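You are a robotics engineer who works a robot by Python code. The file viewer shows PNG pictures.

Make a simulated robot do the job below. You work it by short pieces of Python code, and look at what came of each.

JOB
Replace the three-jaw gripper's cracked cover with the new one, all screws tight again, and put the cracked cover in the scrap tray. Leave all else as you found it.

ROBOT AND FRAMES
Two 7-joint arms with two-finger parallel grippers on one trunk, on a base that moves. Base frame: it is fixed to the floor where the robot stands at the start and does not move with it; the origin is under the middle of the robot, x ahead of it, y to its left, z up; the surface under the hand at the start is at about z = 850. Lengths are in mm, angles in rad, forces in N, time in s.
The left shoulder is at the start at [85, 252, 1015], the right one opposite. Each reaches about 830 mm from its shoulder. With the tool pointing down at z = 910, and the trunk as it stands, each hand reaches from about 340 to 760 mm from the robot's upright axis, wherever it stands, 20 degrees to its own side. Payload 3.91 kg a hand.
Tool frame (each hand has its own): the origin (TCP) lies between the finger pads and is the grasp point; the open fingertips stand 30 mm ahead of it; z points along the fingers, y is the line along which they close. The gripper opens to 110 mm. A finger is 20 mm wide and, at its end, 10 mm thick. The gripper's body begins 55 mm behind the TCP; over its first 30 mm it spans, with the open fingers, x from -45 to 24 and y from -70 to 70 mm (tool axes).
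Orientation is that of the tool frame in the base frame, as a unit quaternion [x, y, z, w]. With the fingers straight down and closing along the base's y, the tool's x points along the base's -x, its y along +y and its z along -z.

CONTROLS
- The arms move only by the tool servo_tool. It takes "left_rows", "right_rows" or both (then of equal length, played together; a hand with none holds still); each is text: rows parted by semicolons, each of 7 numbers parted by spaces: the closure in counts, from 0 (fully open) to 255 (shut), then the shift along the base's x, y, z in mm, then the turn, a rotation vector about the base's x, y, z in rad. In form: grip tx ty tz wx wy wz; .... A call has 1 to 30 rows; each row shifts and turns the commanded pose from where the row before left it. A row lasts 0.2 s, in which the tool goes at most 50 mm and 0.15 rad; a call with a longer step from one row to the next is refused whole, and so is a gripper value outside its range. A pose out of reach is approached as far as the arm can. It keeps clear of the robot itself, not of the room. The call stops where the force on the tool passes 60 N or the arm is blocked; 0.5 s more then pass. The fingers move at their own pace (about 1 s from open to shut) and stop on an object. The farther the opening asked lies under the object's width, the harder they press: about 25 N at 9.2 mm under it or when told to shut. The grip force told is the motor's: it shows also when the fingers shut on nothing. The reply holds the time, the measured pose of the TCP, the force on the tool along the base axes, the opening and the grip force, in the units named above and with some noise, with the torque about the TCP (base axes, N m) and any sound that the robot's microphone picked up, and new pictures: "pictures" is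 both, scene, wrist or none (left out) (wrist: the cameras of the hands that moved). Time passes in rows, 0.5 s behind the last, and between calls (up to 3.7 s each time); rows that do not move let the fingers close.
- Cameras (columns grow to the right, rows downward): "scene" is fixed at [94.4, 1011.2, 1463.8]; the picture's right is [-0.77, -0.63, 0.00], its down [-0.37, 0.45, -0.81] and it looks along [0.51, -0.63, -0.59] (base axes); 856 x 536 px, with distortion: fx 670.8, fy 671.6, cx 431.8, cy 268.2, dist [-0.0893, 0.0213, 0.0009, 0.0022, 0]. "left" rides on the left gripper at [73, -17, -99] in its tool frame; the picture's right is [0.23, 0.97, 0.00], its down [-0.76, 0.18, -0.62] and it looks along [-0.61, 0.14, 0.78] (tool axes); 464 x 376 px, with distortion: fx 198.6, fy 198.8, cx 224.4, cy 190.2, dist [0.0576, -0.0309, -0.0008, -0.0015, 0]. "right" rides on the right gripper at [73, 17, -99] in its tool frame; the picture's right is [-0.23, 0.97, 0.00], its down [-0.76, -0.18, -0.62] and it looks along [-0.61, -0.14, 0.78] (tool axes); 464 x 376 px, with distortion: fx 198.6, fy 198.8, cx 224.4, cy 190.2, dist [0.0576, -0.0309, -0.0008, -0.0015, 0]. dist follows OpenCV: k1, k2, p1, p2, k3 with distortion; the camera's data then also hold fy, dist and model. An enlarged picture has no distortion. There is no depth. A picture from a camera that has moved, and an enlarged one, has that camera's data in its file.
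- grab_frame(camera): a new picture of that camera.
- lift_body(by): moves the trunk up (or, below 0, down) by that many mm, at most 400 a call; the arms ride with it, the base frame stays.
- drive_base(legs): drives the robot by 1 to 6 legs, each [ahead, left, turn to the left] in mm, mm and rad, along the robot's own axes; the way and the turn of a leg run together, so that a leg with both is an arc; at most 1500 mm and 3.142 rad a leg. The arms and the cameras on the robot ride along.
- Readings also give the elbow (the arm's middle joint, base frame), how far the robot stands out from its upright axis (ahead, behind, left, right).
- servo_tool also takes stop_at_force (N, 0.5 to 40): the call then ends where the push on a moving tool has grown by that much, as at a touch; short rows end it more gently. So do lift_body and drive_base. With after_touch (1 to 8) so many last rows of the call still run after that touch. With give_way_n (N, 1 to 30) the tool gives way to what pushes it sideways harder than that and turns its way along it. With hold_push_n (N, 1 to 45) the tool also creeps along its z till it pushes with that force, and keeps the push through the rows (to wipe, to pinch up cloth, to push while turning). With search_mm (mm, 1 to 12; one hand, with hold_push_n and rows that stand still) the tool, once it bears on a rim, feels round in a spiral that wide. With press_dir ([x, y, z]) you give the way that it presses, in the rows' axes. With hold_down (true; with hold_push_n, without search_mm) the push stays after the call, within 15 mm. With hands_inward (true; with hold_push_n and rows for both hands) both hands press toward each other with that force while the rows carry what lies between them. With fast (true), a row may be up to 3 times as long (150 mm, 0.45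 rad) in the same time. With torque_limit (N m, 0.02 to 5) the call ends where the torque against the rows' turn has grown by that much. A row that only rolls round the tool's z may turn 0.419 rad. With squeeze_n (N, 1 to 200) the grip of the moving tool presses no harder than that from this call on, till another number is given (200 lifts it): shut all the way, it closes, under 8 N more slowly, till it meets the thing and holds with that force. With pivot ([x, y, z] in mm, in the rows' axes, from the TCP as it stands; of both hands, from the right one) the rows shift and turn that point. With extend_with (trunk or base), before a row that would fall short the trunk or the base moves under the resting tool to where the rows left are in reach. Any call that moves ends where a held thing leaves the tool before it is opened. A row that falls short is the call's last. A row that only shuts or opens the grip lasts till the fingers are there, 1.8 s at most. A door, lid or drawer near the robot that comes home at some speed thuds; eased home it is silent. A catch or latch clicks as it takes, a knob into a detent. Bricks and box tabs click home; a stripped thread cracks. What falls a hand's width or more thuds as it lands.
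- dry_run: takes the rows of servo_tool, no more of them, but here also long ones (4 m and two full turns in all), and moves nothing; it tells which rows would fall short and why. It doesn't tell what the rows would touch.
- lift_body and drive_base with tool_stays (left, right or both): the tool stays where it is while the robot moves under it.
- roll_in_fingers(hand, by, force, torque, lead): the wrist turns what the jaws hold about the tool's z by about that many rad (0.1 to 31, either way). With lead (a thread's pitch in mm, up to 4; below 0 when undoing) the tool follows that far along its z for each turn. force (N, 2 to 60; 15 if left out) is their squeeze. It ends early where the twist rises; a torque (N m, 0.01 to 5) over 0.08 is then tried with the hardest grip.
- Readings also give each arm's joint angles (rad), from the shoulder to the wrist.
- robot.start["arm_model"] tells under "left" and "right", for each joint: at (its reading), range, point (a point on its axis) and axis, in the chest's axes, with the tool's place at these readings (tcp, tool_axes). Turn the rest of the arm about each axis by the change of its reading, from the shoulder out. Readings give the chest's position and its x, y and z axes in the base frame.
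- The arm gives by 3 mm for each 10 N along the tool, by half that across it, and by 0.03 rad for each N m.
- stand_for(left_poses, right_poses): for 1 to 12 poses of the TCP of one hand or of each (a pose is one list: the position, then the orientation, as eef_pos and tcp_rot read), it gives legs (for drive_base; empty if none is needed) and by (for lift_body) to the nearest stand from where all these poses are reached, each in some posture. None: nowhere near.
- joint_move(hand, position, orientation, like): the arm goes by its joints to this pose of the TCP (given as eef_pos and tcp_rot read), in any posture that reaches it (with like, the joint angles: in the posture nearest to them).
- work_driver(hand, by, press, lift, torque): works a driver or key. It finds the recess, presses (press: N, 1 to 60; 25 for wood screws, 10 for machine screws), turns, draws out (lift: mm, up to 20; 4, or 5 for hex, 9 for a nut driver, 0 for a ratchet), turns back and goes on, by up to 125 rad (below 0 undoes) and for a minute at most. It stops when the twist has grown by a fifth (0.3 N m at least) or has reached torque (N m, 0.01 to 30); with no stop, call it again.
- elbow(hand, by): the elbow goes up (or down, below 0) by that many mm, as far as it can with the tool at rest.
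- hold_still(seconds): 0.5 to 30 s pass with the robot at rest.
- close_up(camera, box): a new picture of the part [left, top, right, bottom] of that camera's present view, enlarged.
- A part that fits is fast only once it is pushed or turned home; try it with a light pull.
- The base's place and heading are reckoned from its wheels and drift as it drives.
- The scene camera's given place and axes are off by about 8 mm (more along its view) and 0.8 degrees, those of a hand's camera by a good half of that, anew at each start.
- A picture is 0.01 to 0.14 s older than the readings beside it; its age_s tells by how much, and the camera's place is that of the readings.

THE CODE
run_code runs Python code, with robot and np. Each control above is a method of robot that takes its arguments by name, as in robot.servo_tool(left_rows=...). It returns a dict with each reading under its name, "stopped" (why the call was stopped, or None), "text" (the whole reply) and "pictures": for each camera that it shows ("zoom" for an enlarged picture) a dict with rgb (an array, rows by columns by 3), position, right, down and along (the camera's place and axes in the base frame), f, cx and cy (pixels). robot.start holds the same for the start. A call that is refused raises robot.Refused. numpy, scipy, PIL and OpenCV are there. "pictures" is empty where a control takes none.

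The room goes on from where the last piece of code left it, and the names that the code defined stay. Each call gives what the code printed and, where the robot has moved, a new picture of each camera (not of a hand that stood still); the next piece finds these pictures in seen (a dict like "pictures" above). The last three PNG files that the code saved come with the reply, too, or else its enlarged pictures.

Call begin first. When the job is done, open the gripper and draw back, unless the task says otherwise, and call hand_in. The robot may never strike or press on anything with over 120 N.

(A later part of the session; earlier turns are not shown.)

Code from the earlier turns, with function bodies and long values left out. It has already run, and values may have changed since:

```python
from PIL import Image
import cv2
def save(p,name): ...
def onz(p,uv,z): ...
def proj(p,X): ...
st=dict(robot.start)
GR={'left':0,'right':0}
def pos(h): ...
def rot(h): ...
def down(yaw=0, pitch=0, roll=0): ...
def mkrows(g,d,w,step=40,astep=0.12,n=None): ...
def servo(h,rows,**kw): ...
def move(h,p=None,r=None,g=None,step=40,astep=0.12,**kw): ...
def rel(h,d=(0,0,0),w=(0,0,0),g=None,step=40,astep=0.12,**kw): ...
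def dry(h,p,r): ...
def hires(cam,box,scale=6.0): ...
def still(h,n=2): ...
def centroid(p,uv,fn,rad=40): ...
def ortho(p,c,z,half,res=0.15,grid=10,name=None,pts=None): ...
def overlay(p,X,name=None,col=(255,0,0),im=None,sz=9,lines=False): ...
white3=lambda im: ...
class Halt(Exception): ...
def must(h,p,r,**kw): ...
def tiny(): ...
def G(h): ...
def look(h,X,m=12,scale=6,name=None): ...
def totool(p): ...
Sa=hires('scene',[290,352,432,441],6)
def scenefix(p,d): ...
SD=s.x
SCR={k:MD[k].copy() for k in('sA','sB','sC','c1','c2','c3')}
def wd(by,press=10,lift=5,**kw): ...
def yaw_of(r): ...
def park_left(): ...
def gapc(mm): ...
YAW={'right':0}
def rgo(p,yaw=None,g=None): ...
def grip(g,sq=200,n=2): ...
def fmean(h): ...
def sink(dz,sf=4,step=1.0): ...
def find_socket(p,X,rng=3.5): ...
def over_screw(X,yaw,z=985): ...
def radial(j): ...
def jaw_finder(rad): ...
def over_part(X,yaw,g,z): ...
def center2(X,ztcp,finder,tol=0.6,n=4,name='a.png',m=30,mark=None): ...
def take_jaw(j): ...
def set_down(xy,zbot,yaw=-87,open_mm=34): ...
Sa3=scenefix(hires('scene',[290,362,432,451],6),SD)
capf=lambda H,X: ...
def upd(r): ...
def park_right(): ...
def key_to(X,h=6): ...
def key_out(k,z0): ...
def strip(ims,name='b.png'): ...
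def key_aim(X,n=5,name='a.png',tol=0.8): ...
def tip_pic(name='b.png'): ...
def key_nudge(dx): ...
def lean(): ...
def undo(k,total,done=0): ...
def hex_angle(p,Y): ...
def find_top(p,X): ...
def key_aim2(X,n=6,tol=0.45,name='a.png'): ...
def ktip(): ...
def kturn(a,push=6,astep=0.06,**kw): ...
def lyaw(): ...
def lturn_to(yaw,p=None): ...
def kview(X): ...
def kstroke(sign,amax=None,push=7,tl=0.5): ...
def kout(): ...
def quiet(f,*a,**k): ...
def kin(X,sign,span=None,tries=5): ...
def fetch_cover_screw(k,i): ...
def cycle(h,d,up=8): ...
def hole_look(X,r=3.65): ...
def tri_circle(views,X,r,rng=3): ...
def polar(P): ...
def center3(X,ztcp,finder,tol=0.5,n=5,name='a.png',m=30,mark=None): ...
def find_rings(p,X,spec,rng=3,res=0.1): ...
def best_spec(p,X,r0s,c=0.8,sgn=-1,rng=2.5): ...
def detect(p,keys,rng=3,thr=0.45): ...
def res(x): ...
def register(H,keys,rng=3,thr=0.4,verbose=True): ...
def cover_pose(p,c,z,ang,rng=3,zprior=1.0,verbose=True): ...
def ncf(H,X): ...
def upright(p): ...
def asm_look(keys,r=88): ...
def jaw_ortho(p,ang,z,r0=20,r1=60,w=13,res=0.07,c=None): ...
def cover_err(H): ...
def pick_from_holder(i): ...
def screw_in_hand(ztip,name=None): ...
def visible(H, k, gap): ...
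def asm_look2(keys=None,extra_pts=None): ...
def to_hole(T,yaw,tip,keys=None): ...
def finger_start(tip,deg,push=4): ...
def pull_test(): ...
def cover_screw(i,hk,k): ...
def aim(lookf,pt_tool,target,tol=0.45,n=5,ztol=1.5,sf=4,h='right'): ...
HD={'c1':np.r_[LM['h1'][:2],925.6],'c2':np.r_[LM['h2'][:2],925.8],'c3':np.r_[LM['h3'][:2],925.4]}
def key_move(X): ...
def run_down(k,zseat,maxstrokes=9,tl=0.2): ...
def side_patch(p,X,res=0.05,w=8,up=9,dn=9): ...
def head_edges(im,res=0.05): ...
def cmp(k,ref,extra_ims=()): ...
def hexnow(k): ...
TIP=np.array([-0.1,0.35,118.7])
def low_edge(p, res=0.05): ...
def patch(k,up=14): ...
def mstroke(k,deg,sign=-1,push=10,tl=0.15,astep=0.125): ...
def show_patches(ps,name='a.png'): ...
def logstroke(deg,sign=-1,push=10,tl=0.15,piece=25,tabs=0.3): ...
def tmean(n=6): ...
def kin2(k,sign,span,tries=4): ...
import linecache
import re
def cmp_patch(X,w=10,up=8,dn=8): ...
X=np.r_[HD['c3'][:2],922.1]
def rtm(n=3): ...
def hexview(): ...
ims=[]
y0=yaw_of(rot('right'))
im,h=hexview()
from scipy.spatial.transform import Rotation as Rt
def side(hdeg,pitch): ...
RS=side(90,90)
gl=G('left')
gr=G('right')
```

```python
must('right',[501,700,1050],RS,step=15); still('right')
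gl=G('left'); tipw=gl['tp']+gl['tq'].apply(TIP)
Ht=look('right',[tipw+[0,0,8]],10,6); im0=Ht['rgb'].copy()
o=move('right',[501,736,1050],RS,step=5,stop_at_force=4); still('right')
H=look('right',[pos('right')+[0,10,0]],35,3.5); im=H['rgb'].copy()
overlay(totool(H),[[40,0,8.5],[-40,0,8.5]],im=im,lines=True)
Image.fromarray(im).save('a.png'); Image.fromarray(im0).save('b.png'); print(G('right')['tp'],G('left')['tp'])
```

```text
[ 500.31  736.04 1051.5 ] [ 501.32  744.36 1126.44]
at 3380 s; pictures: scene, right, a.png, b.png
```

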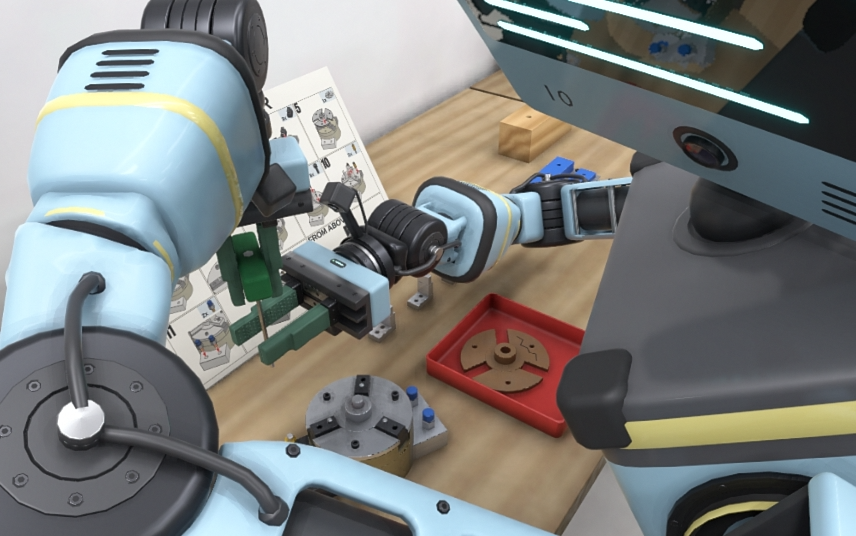

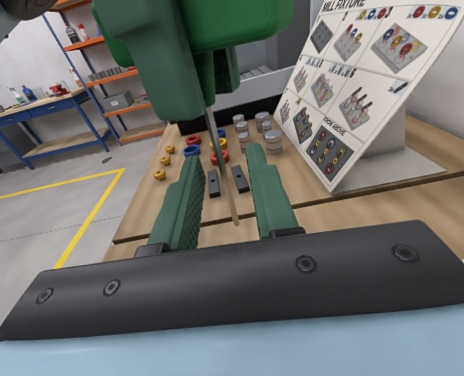

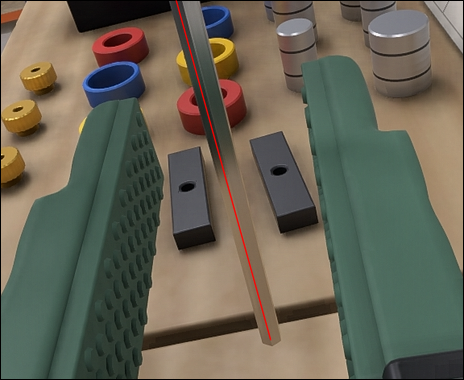

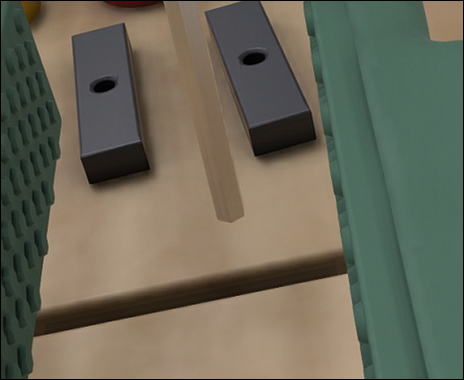

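```python
rel('right',[0.8,0,0]); grip(255,200,n=3); print('right gap',st['right_finger_gap'],st['right_finger_force'],fmean('right'),st['left_wrist_force'])
if 1.0<st['right_finger_gap']<5 and st['right_finger_force']>15:
    GR['left']=gapc(40); still('left',3); print('left gap',st['left_finger_gap'],fmean('right'))
    kk=look('left',[pos('left')+rot('left').apply([0,0,-10])],10,6); m=centroid(kk,(232,200),white3); print('top',onz(totool(kk),m,-12.3)); save(kk,'c.png'); tip_pic('b.png')
```

```text
right gap 3.5 24.6 [-0.9 -0.3 -0.4] [1.4, 0.4, 0.2]
left gap 40.7 [ 0.5 -0.2  0.4]
top [ -1.59   0.02 -12.3 ]
at 3384 s; pictures: scene, right, left, c.png, b.png
```

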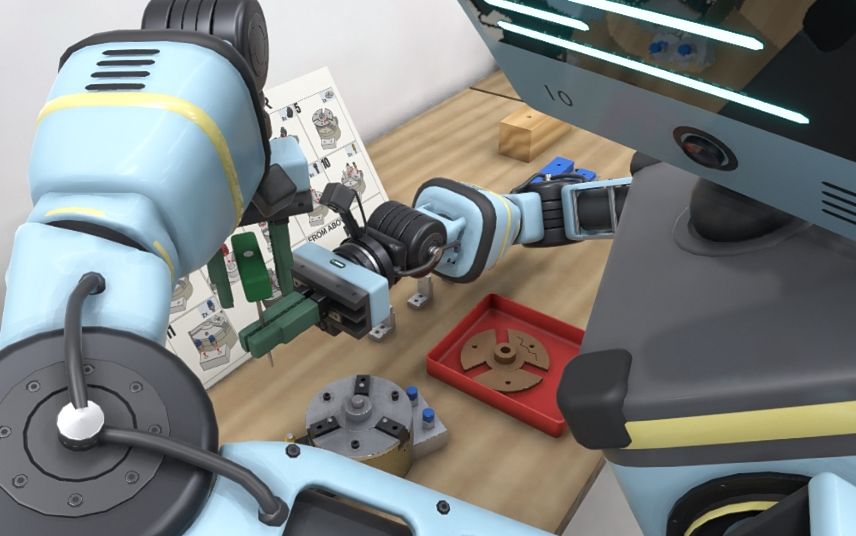

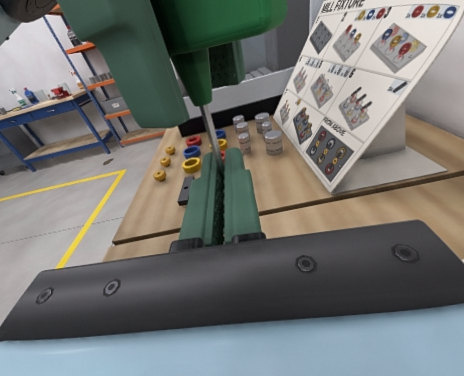

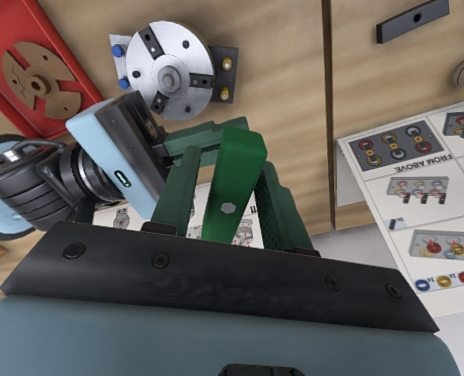

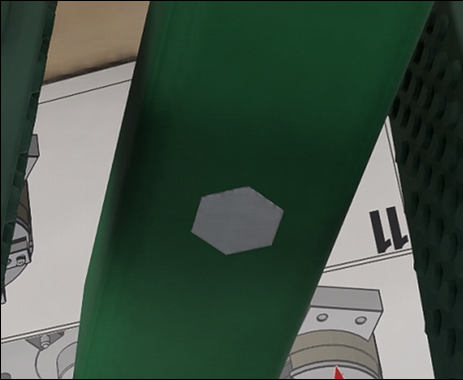

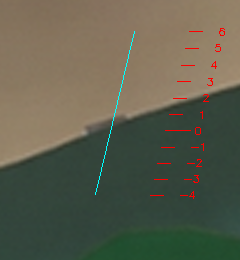

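```python
def key_top(z=-12.3):
    kk=look('left',[pos('left')+rot('left').apply([0,0,-10])],10,6); im=kk['rgb'].astype(int)
    m=((np.abs(im[...,0]-im[...,1])<18)&(im[...,0]>60)).astype(np.uint8); n,lab,stt,cen=cv2.connectedComponentsWithStats(m)
    c=[i for i in range(1,n) if 1500<stt[i,4]<9000 and np.hypot(*(cen[i]-[232,210]))<70]
    i=c[0]; ys,xs=np.nonzero(lab==i); P=np.array([onz(totool(kk),u,z) for u in np.c_[xs,ys][::15]])
    area=cv2.contourArea(cv2.convexHull(P[:,:2].astype(np.float32)))
    return P.mean(0),np.sqrt(area/0.866)
for z in (-10.3,-12.3): print(key_top(z))
tp,_=key_top(-12.3)
# swing the hand about the tip so that its z runs through the key's top
ax=np.array([0,0,-131.]); v=tp-TIP; w=np.cross(ax/131,v/np.linalg.norm(v)); w[0]=0; print('tilt',np.degrees(w))
servo('left',mkrows(GR['left'],[0,0,0],rot('left').apply(w),n=2),pivot=rot('left').apply(TIP).tolist()); still('left'); print(key_top(-12.3))
tiny()
```

```text
(array([ -3.74,   0.49, -10.3 ]), np.float64(7.8818684714083265))
(array([ -1.92,  -0.08, -12.3 ]), np.float64(7.699170540712498))
tilt [0.   0.78 0.  ]
(array([ -0.25,  -0.21, -12.3 ]), np.float64(7.721324539546439))
at 3385 s; pictures: scene, a.png
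```

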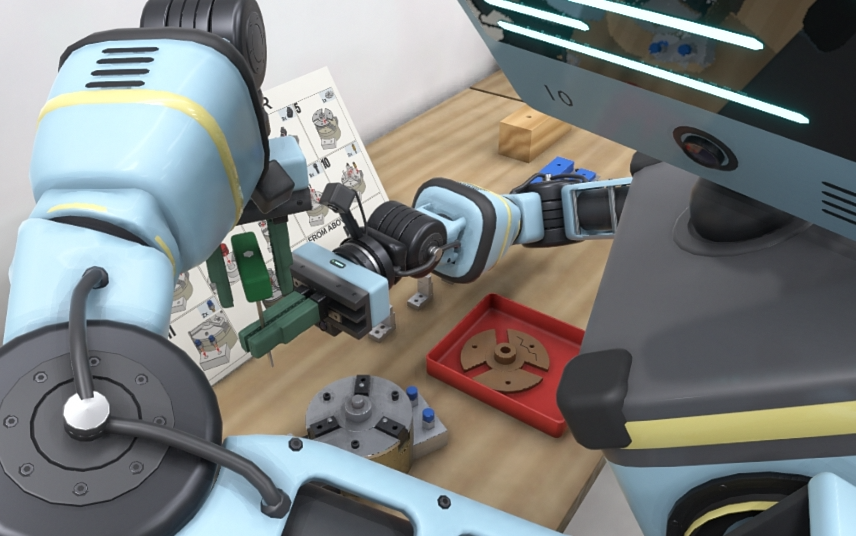

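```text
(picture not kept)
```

```python
GR['left']=255; servo('left',['255 0 0 0 0 0 0']*3,squeeze_n=200); print(st['left_finger_gap'],st['left_finger_force'],fmean('left'),st['left_ft_torque'])
if 19<st['left_finger_gap']<24:
    GR['right']=gapc(30); still('right',3); rel('right',[0,-100,0],step=15); 
    print(key_top(-12.3)); tip_pic('b.png')
    must('right',[500,600,1055],side(90,45)); must('right',[500,520,1040],down(-90)); YAW['right']=-90; rgo([490,390,1012],-40,g=gapc(16))
    print(st['right_joint angles'])
```

```text
21.4 24.9 [-1.2 -0.1 -0.5] [-0.01, -0.02, 0.02]
(array([ -0.27,   0.06, -12.3 ]), np.float64(7.708468637223441))
[2.152, 1.114, -1.321, 2.292, -1.335, 1.784, -0.939]
at 3395 s; pictures: scene, right, left, b.png
```

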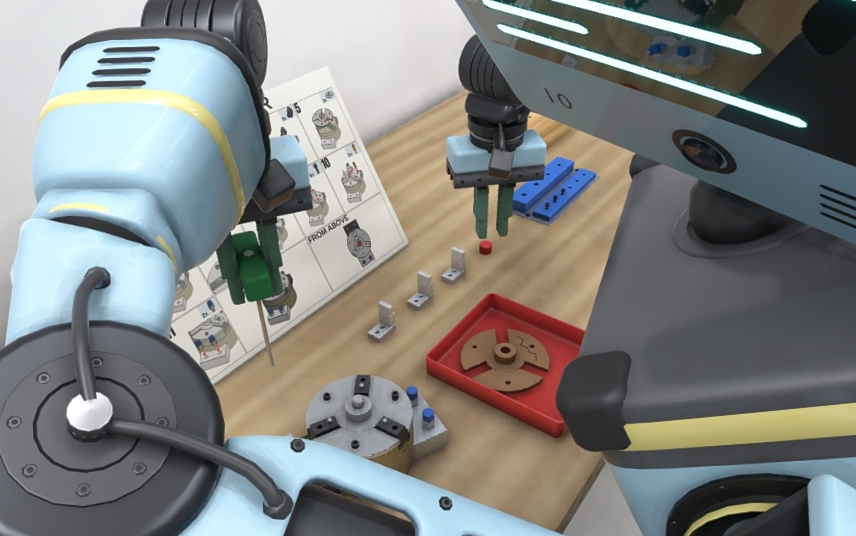

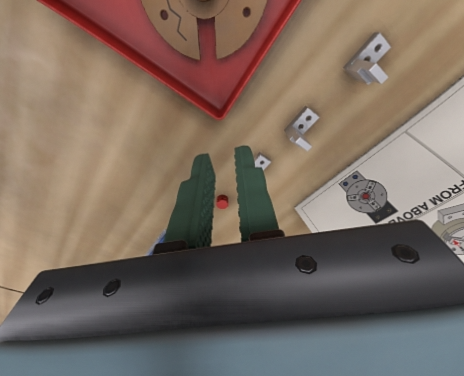

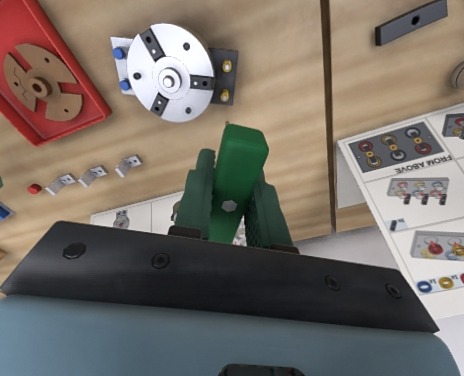

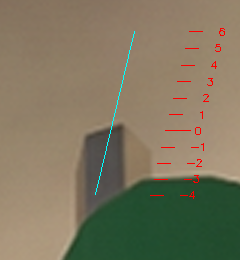

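```python
lturn_to(-50,[478,660,985]); lturn_to(-50,[478,660,965])
def tip_fit(T,name='b.png'):
    kl=look('left',[pos('left')+rot('left').apply([0,0,118])],10,6); Ht=totool(kl); s=6
    im=cv2.resize(kl['rgb'],None,fx=s,fy=s,interpolation=cv2.INTER_CUBIC); c=proj(Ht,T)[0]*s+(s-1)/2
    V=np.array([[T[0]+2.31*np.cos(a),T[1]+2.31*np.sin(a),T[2]] for a in np.radians(np.arange(0,361,60))]); u=proj(Ht,V)*s+(s-1)/2
    for p in u: cv2.circle(im,(int(p[0]),int(p[1])),3,(255,0,0),-1)
    Image.fromarray(im[int(c[1])-200:int(c[1])+200,int(c[0])-200:int(c[0])+200]).save(name)
lturn_to(-50,[560,690,965]) if False else None
lturn_to(-50,[400,800,965]); tip_fit([-1.3,0.7,118.7])
```

```text
at 3400 s; pictures: scene, left, b.png
```

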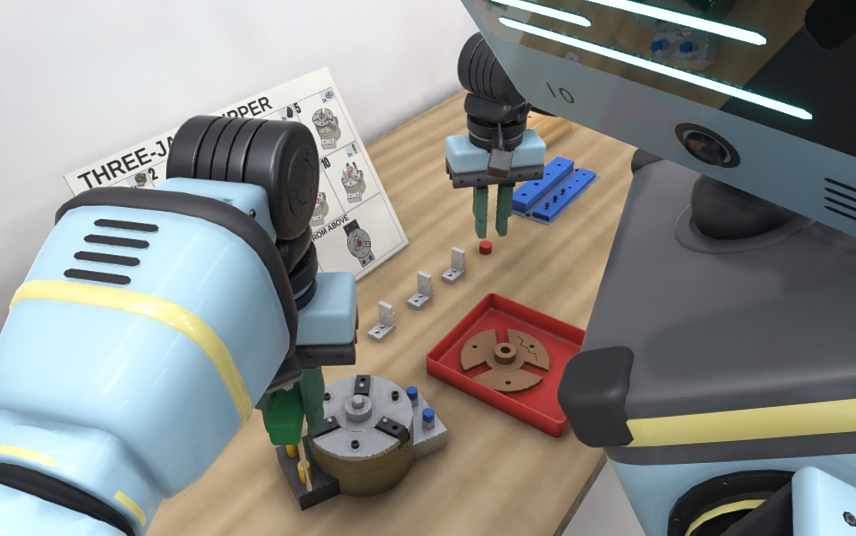

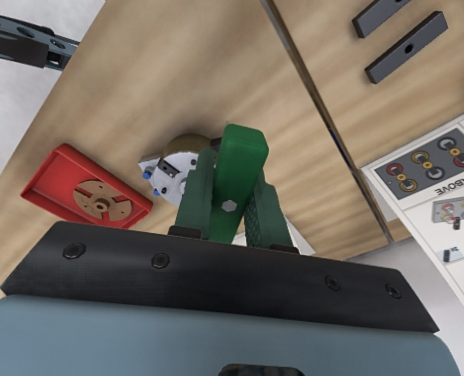

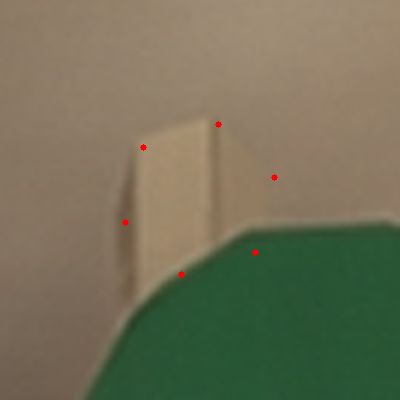

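```python
TIP=np.array([-1.05,0.45,118.7])
def key_hover(k,yaw=-50,h=5):
    X=HD[k].copy(); lturn_to(yaw,X+[0,0,21]); H,Y,(ha,q),sc=kview(X); r=down(yaw)
    if sc<0.2: raise Halt('no head')
    rel('left',Y+[0,0,h+1]-r.apply(TIP)-H['tp'],(r*H['tq'].inv()).as_rotvec(),step=6); still('left')
    d,sc=key_aim2(np.r_[Y[:2],X[2]],name=None,tol=0.6); print('head',Y,'hex',ha)
    if np.hypot(*d[:2])>1.5: raise Halt('aim')
lturn_to(-50,[400,800,985]); key_move(HD['c1']); lturn_to(-50,HD['c1']+[0,0,25]); P1=[side_patch(Sa3,SCR['c1']-[0,0,2],up=14,dn=12),patch('c1')]
key_hover('c1')
r=wd(12.6,press=10)
P1.append(patch('c1')); show_patches(P1)
```

```text
aim: offset [ 0.71 -0.02 -6.6 ] score 0.51 0.56
 aim: offset [-0.26 -0.66 -6.14] score 0.54 0.63
 aim: offset [ 0.65 -0.07 -7.16] score 0.50 0.60
 aim: offset [-0.31 -0.66 -6.37] score 0.53 0.66
 aim: offset [-0.27  0.87 -6.12] score 0.49 0.66
 aim: offset [-0.22  0.82 -6.12] score 0.49 0.65
head [439.85 641.74 925.6 ] hex 47.849434
time_s: 3476.0 | turned: 6.161
 tip [439.7 641.5 926.3] lean [0.21 0.3 ] F [0.3, -0.7, -0.4] T [0.03, -0.04, 0.02] q7 -2.33
at 3476 s; pictures: scene, left, a.png
```

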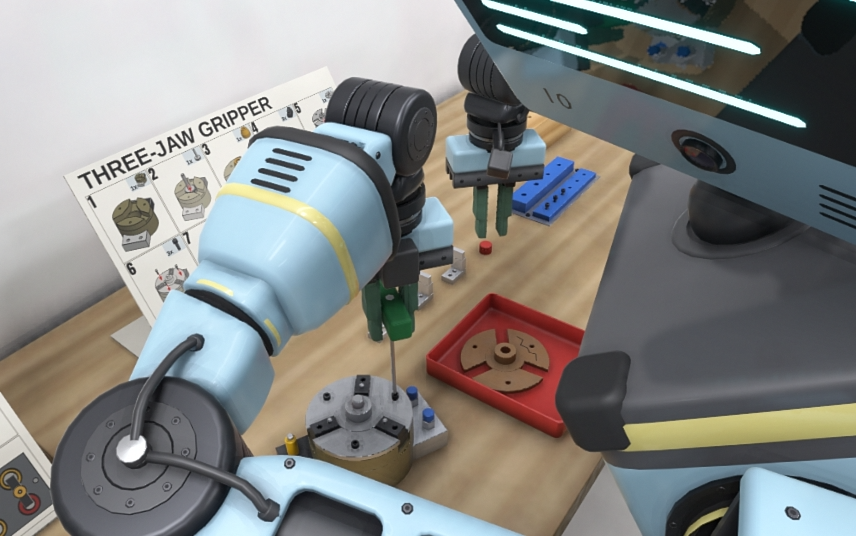

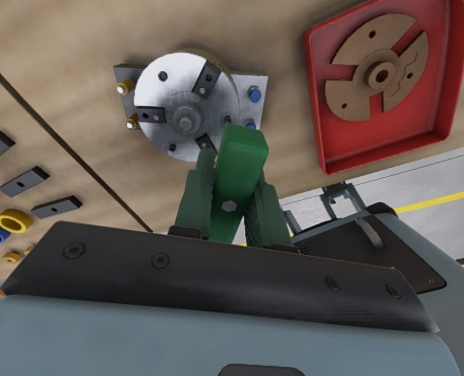

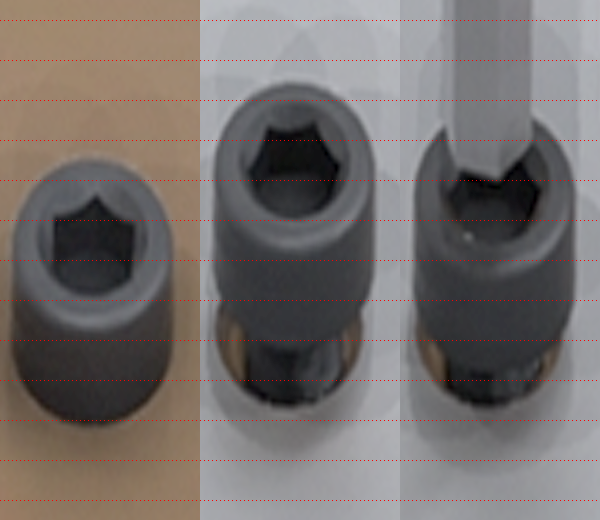

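```python
r=wd(18,press=10)
P1.append(patch('c1')); show_patches(P1)
```

```text
time_s: 3525.4 | turned: 17.506
 tip [439.49 641.41 925.2 ] lean [ 0.34 -0.04] F [-0.6, 0.6, -0.6] T [0.02, -0.02, -0.03] q7 -1.984
at 3525 s; pictures: scene, left, a.png
```

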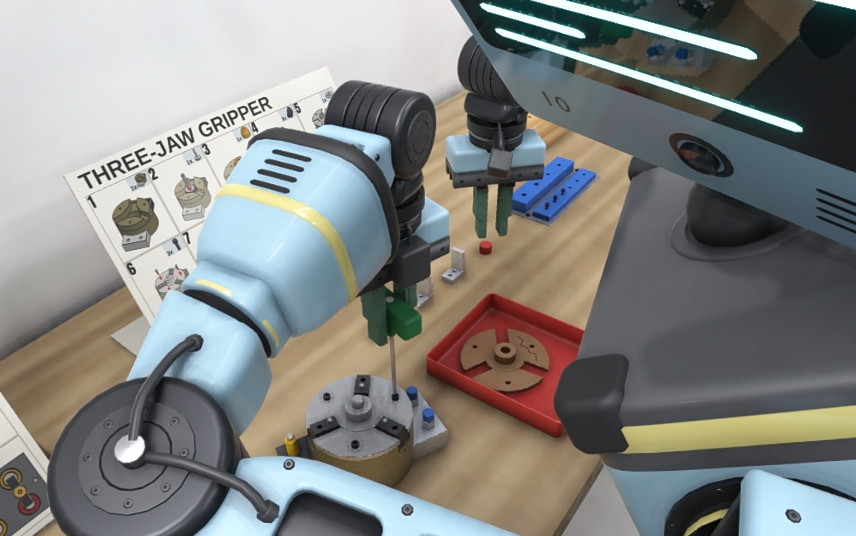

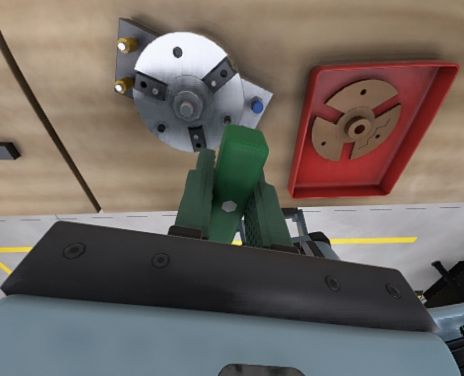

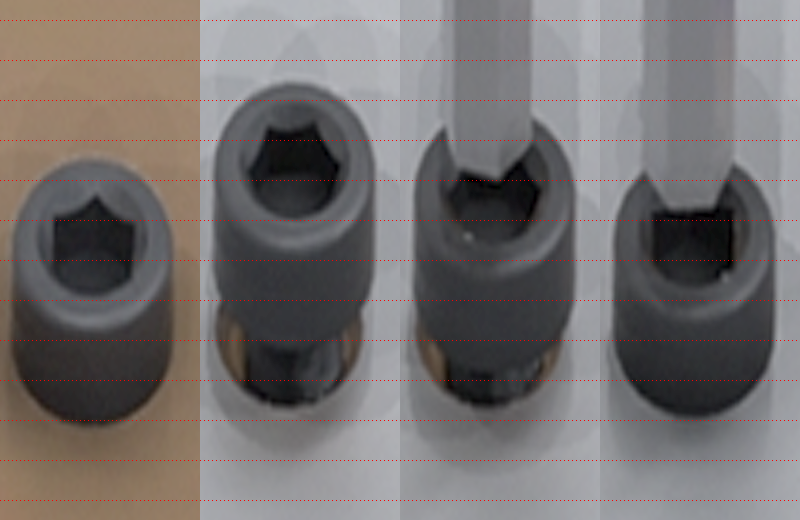

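```python
r=wd(6.5,press=10); print(r['text'][-400:])
P1.append(patch('c1')); show_patches([P1[0]]+P1[-2:])
```

```text
time_s: 3543.8 | turned: 6.475
 tip [440.32 639.75 919.  ] lean [-0.01 -0.16] F [1.1, -0.6, -0.9] T [-0.01, -0.06, -0.01] q7 -0.412
right_finger_force: 0.1
right_joint angles: [2.224, 1.117, -1.382, 2.286, -1.314, 1.768, -0.942]
right_elbow: [443.2, 94.8, 1132.2]
trunk travel left (down, up): [-371.0, 143.0]
robot x, y, heading: [54.3, 538.4, 0.3]
stands out: [471.0, 301.0, 344.0, 605.0]
chest position: [102.6, 555.3, 1114.7]
chest axes: [[0.8331, 0.2558, -0.4904], [-0.2935, 0.956, 0.0], [0.4688, 0.1439, 0.8715]]
turned: 6.475
at 3544 s; pictures: scene, left, a.png
```

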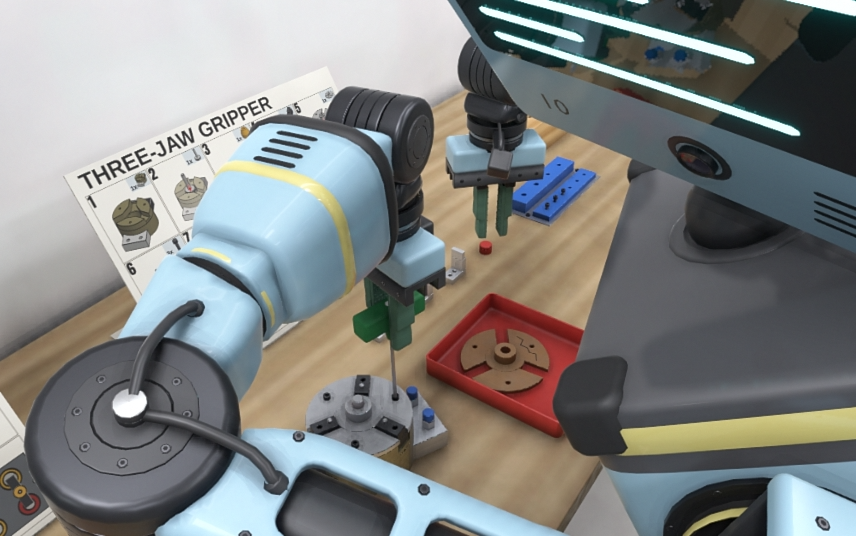

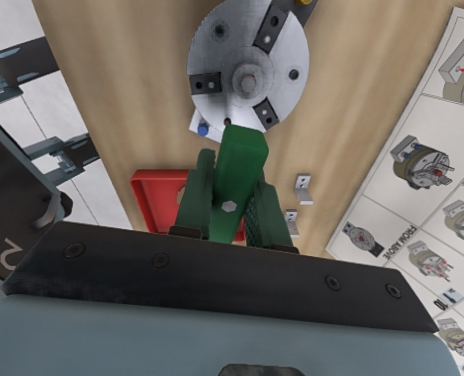

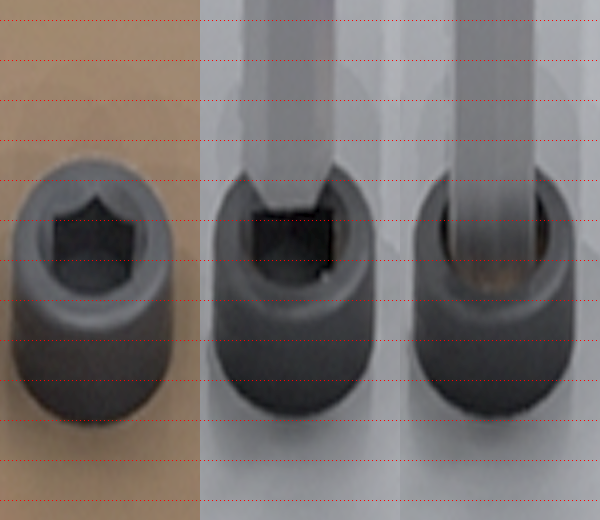

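```python
kout(); print(hexnow('c1')); HD['c1'][2]=922.2
lturn_to(-50,np.r_[ktip()[:2],985]); park_left()
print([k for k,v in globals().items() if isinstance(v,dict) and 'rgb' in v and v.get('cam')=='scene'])
NOW=scenefix(hires('scene',[275,352,452,505],6),SD)
def warp_to(p,ref):
    M=np.array([[ref['f']/p['f'],0,ref['cx']-p['cx']*ref['f']/p['f']],[0,ref['f']/p['f'],ref['cy']-p['cy']*ref['f']/p['f']]])
    return cv2.warpAffine(p['rgb'],M,ref['rgb'].shape[1::-1],flags=cv2.INTER_CUBIC)
Image.fromarray(NOW['rgb']).save('a.png'); Image.fromarray(warp_to(Sa,NOW)).save('b.png')
```

```text
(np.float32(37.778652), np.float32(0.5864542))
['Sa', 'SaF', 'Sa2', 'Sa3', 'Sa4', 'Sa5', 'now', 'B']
at 3551 s; pictures: scene, left, a.png, b.png
```

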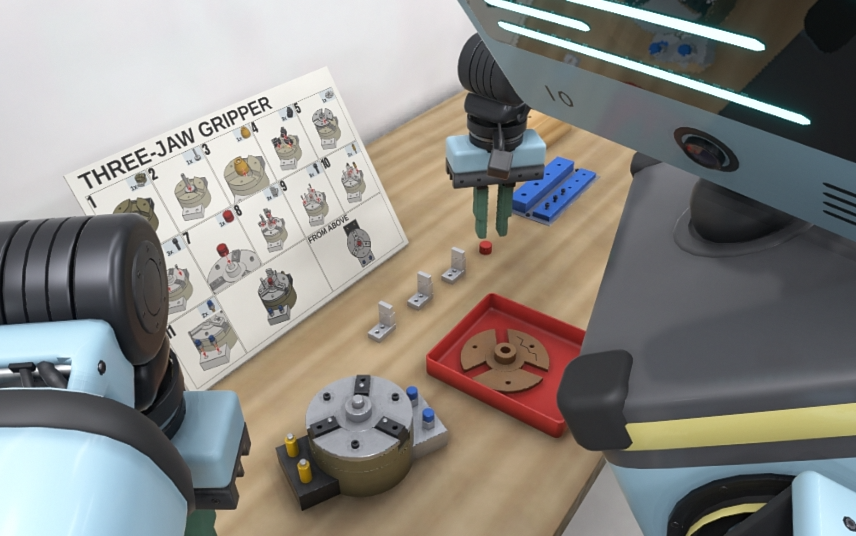

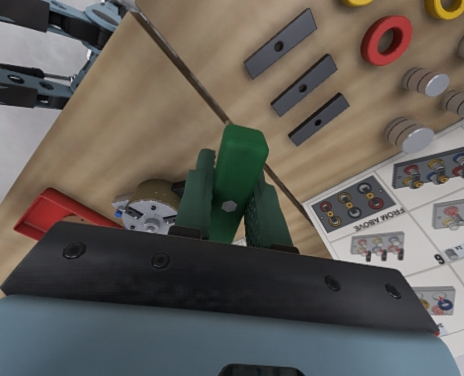

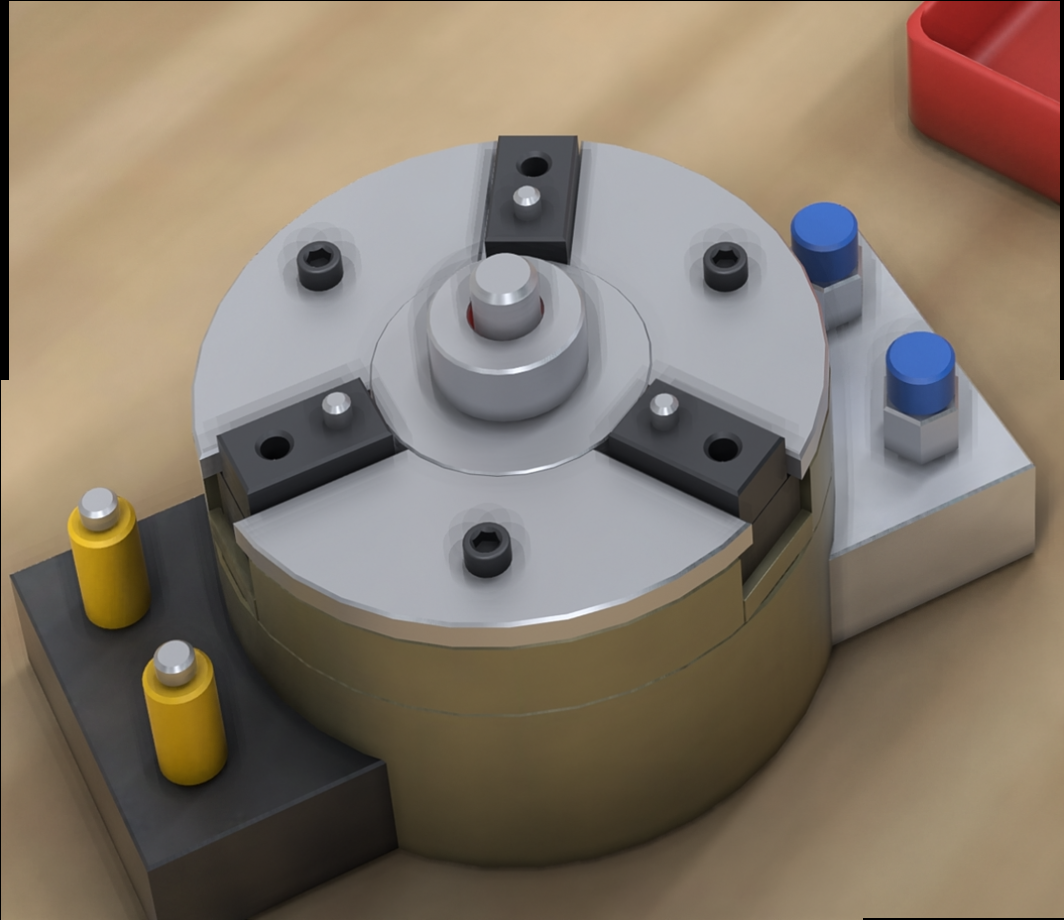

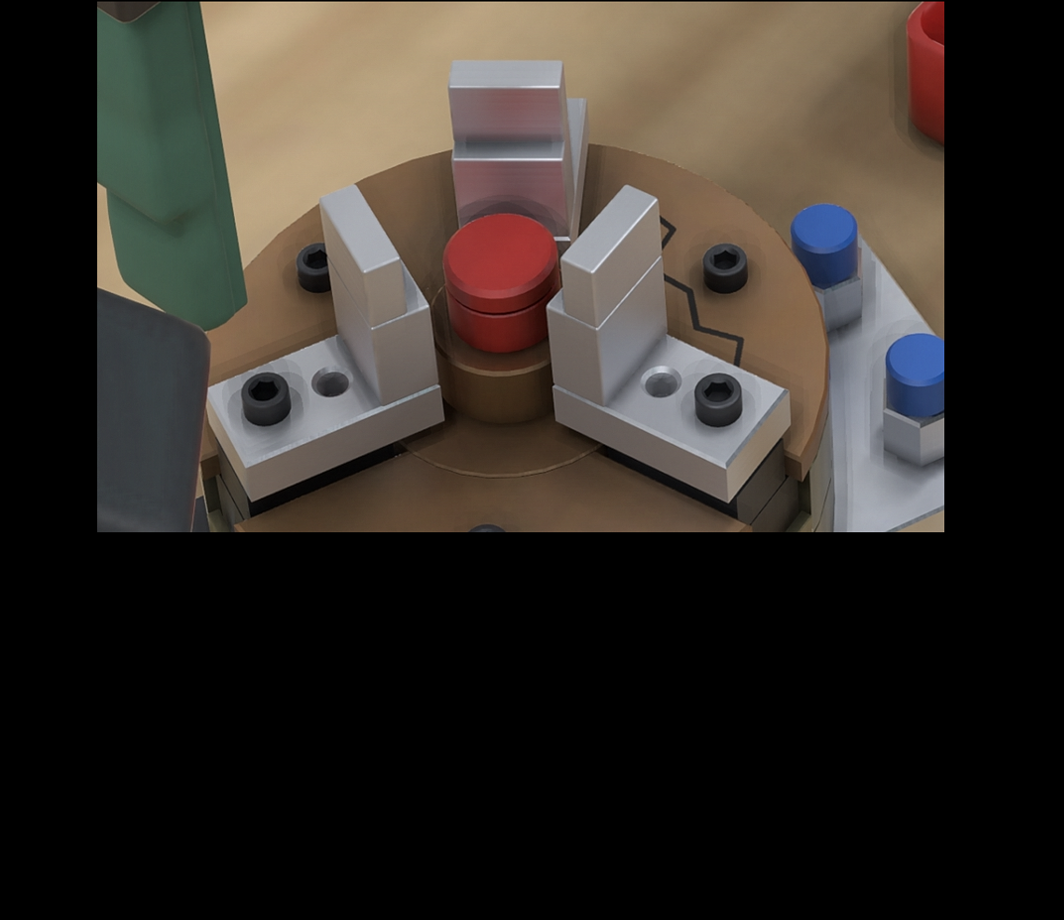

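```python
A=warp_to(Sa3,NOW); Bn=NOW['rgb']
def edge(im):
    v=cv2.GaussianBlur(np.log(im.astype(np.float32)+25),(0,0),1.0); gx=cv2.Sobel(v,cv2.CV_32F,1,0); gy=cv2.Sobel(v,cv2.CV_32F,0,1); return np.sqrt((gx**2+gy**2).sum(2))
def shift_of(EA,EB,c,hw,hh,s=6):
    x,y=c; T=cv2.resize(EA[y-hh:y+hh,x-hw:x+hw],None,fx=4,fy=4,interpolation=cv2.INTER_CUBIC); I=cv2.resize(EB[y-hh-s:y+hh+s,x-hw-s:x+hw+s],None,fx=4,fy=4,interpolation=cv2.INTER_CUBIC)
    m=cv2.matchTemplate(I,T,cv2.TM_CCOEFF_NORMED); j=np.unravel_index(m.argmax(),m.shape); return j[1]/4-s,j[0]/4-s,round(float(m.max()),2)
EA,EB=edge(A),edge(Bn)
FE={'blue1':((824,235),36,38),'blue2':((905,380),30,50),'pinB':((337,408),22,22),'pinA':((664,408),22,22),'holeB':((274,447),24,20),'holeA':((723,447),24,20),'holeC':((535,165),24,18),'c3':((320,266),30,32),'c1':((725,266),30,32),'c2':((487,549),32,32),'tray':((925,100),22,40),'hubfront':((510,410),50,16),'ringfront':((510,470),60,12),'rimfar':((380,170),50,30),'yellow':((110,510),14,25)}
for k,(c,hw,hh) in FE.items(): print(k,shift_of(EA,EB,c,hw,hh))
Image.fromarray(A).save('a.png')
```

```text
blue1 (np.float64(0.0), np.float64(-1.0), 0.9)
blue2 (np.float64(0.25), np.float64(-1.25), 0.98)
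pinB (np.float64(0.0), np.float64(-2.5), 0.92)
pinA (np.float64(0.0), np.float64(-2.5), 0.93)
holeB (np.float64(-0.25), np.float64(-3.0), 0.99)
holeA (np.float64(0.25), np.float64(-2.5), 0.99)
holeC (np.float64(-0.25), np.float64(-3.0), 0.98)
c3 (np.float64(0.5), np.float64(-2.0), 0.92)
c1 (np.float64(0.0), np.float64(-1.25), 0.88)
c2 (np.float64(-0.25), np.float64(-2.0), 0.81)
tray (np.float64(0.5), np.float64(-6.0), 0.14)
hubfront (np.float64(5.25), np.float64(-4.5), 0.76)
ringfront (np.float64(-1.75), np.float64(-1.5), 0.72)
rimfar (np.float64(-1.0), np.float64(-1.75), 0.95)
yellow (np.float64(0.5), np.float64(-2.5), 0.26)
at 3551 s; pictures: a.png
```

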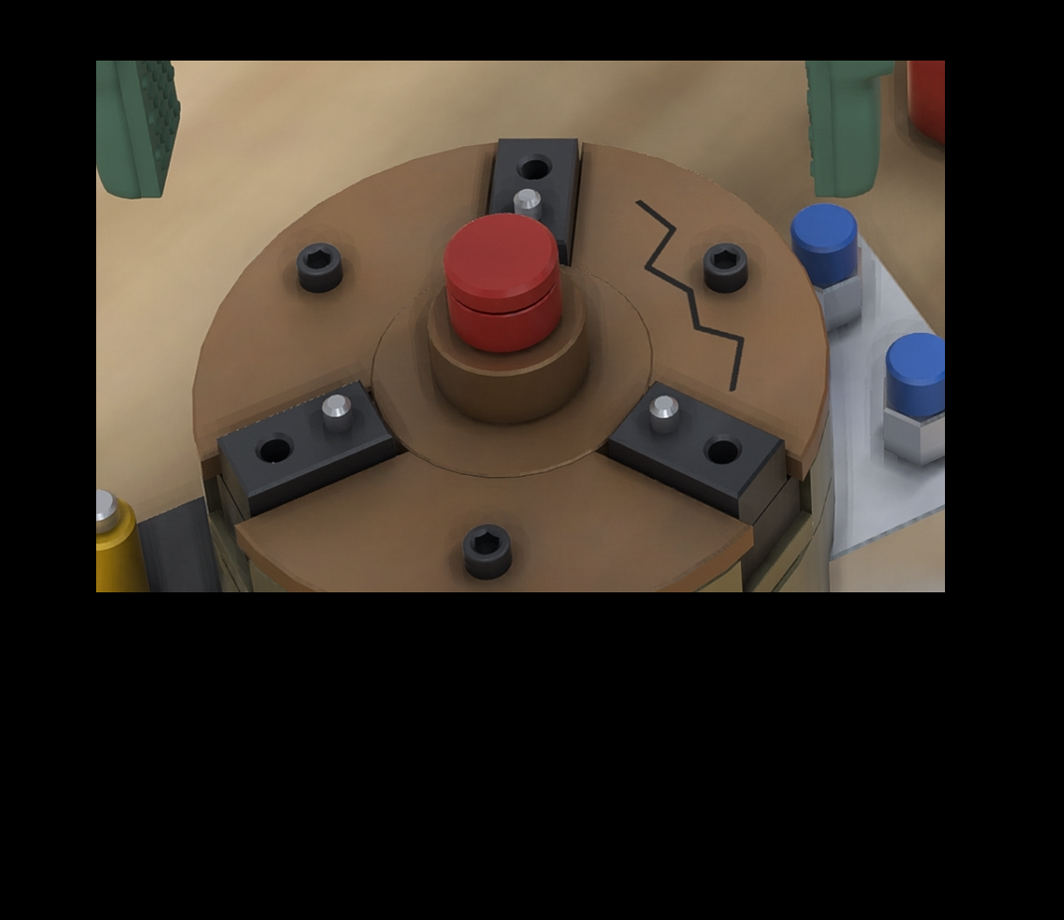

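```python
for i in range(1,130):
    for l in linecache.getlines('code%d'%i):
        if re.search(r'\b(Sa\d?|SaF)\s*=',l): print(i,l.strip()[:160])
ims=[]
FE2=dict(FE); FE2.update({'block':((850,520),22,30),'yel2':((120,520),16,30),'slotA':((800,500),22,24),'slotB':((215,500),16,24)})
for n in ('Sa','Sa2','Sa3','Sa4','Sa5'):
    A=warp_to(globals()[n],NOW); EA=edge(A); ims.append(cv2.resize(A[:640],None,fx=0.5,fy=0.5,interpolation=cv2.INTER_AREA))
    print(n,{k:tuple(float(x) for x in v) for k,(c,hw,hh) in FE2.items() for v in [shift_of(EA,EB,c,hw,hh)] if v[2]>0.75})
ims.append(ims[0]*0); Image.fromarray(np.vstack([np.hstack(ims[:3]),np.hstack(ims[3:])])).save('a.png')
```

```text
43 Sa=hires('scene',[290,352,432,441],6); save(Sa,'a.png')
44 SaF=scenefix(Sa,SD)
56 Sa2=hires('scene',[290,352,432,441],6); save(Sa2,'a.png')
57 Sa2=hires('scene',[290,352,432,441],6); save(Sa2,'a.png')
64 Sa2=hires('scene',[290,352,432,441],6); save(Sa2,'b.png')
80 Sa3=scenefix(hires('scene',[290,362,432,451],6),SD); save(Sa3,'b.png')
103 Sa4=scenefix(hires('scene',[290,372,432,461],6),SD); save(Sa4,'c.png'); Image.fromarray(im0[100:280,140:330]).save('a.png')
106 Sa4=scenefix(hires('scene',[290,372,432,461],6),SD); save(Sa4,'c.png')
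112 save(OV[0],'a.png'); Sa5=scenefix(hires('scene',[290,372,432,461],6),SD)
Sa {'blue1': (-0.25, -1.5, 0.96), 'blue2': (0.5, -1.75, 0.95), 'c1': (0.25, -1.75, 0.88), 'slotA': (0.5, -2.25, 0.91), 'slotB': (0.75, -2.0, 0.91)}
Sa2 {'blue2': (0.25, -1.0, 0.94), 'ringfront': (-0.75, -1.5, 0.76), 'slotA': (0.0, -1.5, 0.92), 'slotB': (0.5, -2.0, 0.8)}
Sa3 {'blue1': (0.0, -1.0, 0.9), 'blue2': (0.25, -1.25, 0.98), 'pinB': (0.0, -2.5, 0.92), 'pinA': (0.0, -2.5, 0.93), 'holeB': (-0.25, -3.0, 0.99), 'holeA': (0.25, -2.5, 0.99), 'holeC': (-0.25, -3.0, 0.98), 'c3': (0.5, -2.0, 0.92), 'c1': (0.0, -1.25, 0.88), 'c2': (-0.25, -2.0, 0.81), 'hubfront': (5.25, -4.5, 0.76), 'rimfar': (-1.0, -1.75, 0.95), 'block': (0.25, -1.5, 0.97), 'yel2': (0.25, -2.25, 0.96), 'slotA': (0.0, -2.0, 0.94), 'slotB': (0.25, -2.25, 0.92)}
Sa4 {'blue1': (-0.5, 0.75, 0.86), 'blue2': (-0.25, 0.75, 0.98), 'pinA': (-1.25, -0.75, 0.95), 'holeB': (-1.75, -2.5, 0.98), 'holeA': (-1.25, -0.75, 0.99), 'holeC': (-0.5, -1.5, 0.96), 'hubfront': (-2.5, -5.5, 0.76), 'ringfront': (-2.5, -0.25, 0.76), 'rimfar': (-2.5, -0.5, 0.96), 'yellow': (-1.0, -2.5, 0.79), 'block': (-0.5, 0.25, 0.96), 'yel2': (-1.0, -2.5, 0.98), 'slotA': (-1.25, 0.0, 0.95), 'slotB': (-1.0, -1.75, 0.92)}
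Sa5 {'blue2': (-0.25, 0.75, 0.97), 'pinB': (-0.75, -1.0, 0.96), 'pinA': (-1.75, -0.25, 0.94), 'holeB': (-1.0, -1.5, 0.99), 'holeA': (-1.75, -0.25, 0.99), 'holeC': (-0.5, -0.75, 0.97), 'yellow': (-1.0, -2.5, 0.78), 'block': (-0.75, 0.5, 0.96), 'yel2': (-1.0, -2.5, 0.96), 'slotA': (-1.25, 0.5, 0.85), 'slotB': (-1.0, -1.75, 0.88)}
at 3551 s; pictures: a.png
```

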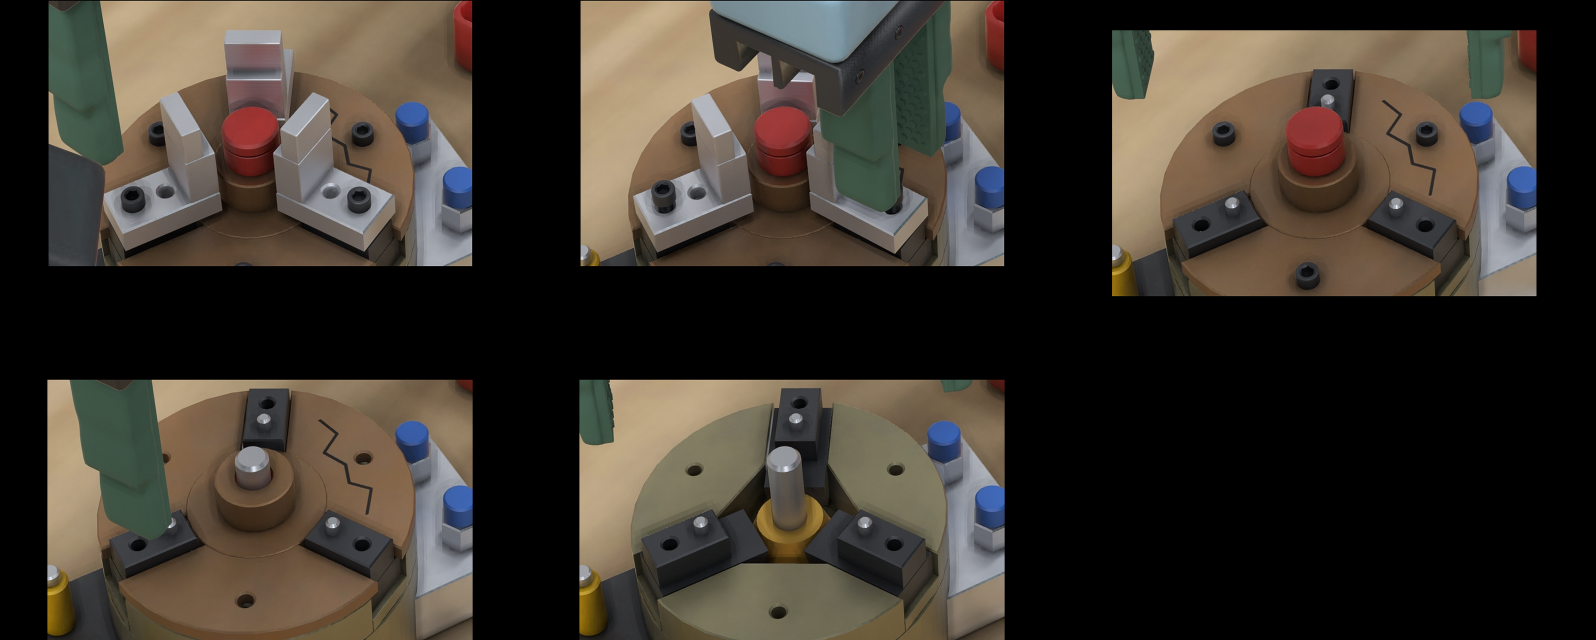

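```python
X=np.r_[HD['c3'][:2],922.1]
rgo([500,450,1015],-110); over_screw(X,-130,975)
H,Y,d=center3(X,952.5,find_socket,tol=0.6,n=4,name=None,m=22)
g,o=sink(9,sf=3,step=0.6); rel('right',[0,0,1.0],step=0.8); 
ims=[];im,h=hexview(); ims.append(im); print('open',h)
grip(255,200); print(st['right_finger_gap'])
y0=yaw_of(rot('right'))
for a in (20,20):
    o=rel('right',[0,0,0],[0,0,np.radians(a)],astep=0.14,torque_limit=0.3); T=st['right_ft_torque']; im,h=hexview(); ims.append(im); print('%.1f'%(yaw_of(rot('right'))-y0),T,h)
YAW['right']=yaw_of(rot('right'))
GR['right']=gapc(18); still('right',2); im,h=hexview(); ims.append(im); print('released',h)
Image.fromarray(np.hstack(ims)).save('a.png')
```

```text
off [  0.39  -0.36 -22.33] score 1.32
 off [-1.15 -1.9  -0.35] score 1.58
 off [ 0.37  0.42 -0.42] score 1.48
STOPPED: stopped in row 11 (right hand): the force on the tool changed by as much as was asked; the comm
  sank 4.0 of 9.0 F [-0.2 -0.1  0.9] tcp [497.34 686.17 948.92]
open (np.float32(59.28038), np.float32(0.40211764))
6.6
19.5 [0.03, 0.03, -0.11] (np.float32(59.873398), np.float32(0.33186904))
39.6 [-0.04, 0.02, -0.11] (np.float32(19.749985), np.float32(0.35743824))
released (np.float32(24.294395), np.float32(0.40079057))
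at 3570 s; pictures: scene, right, a.png
```

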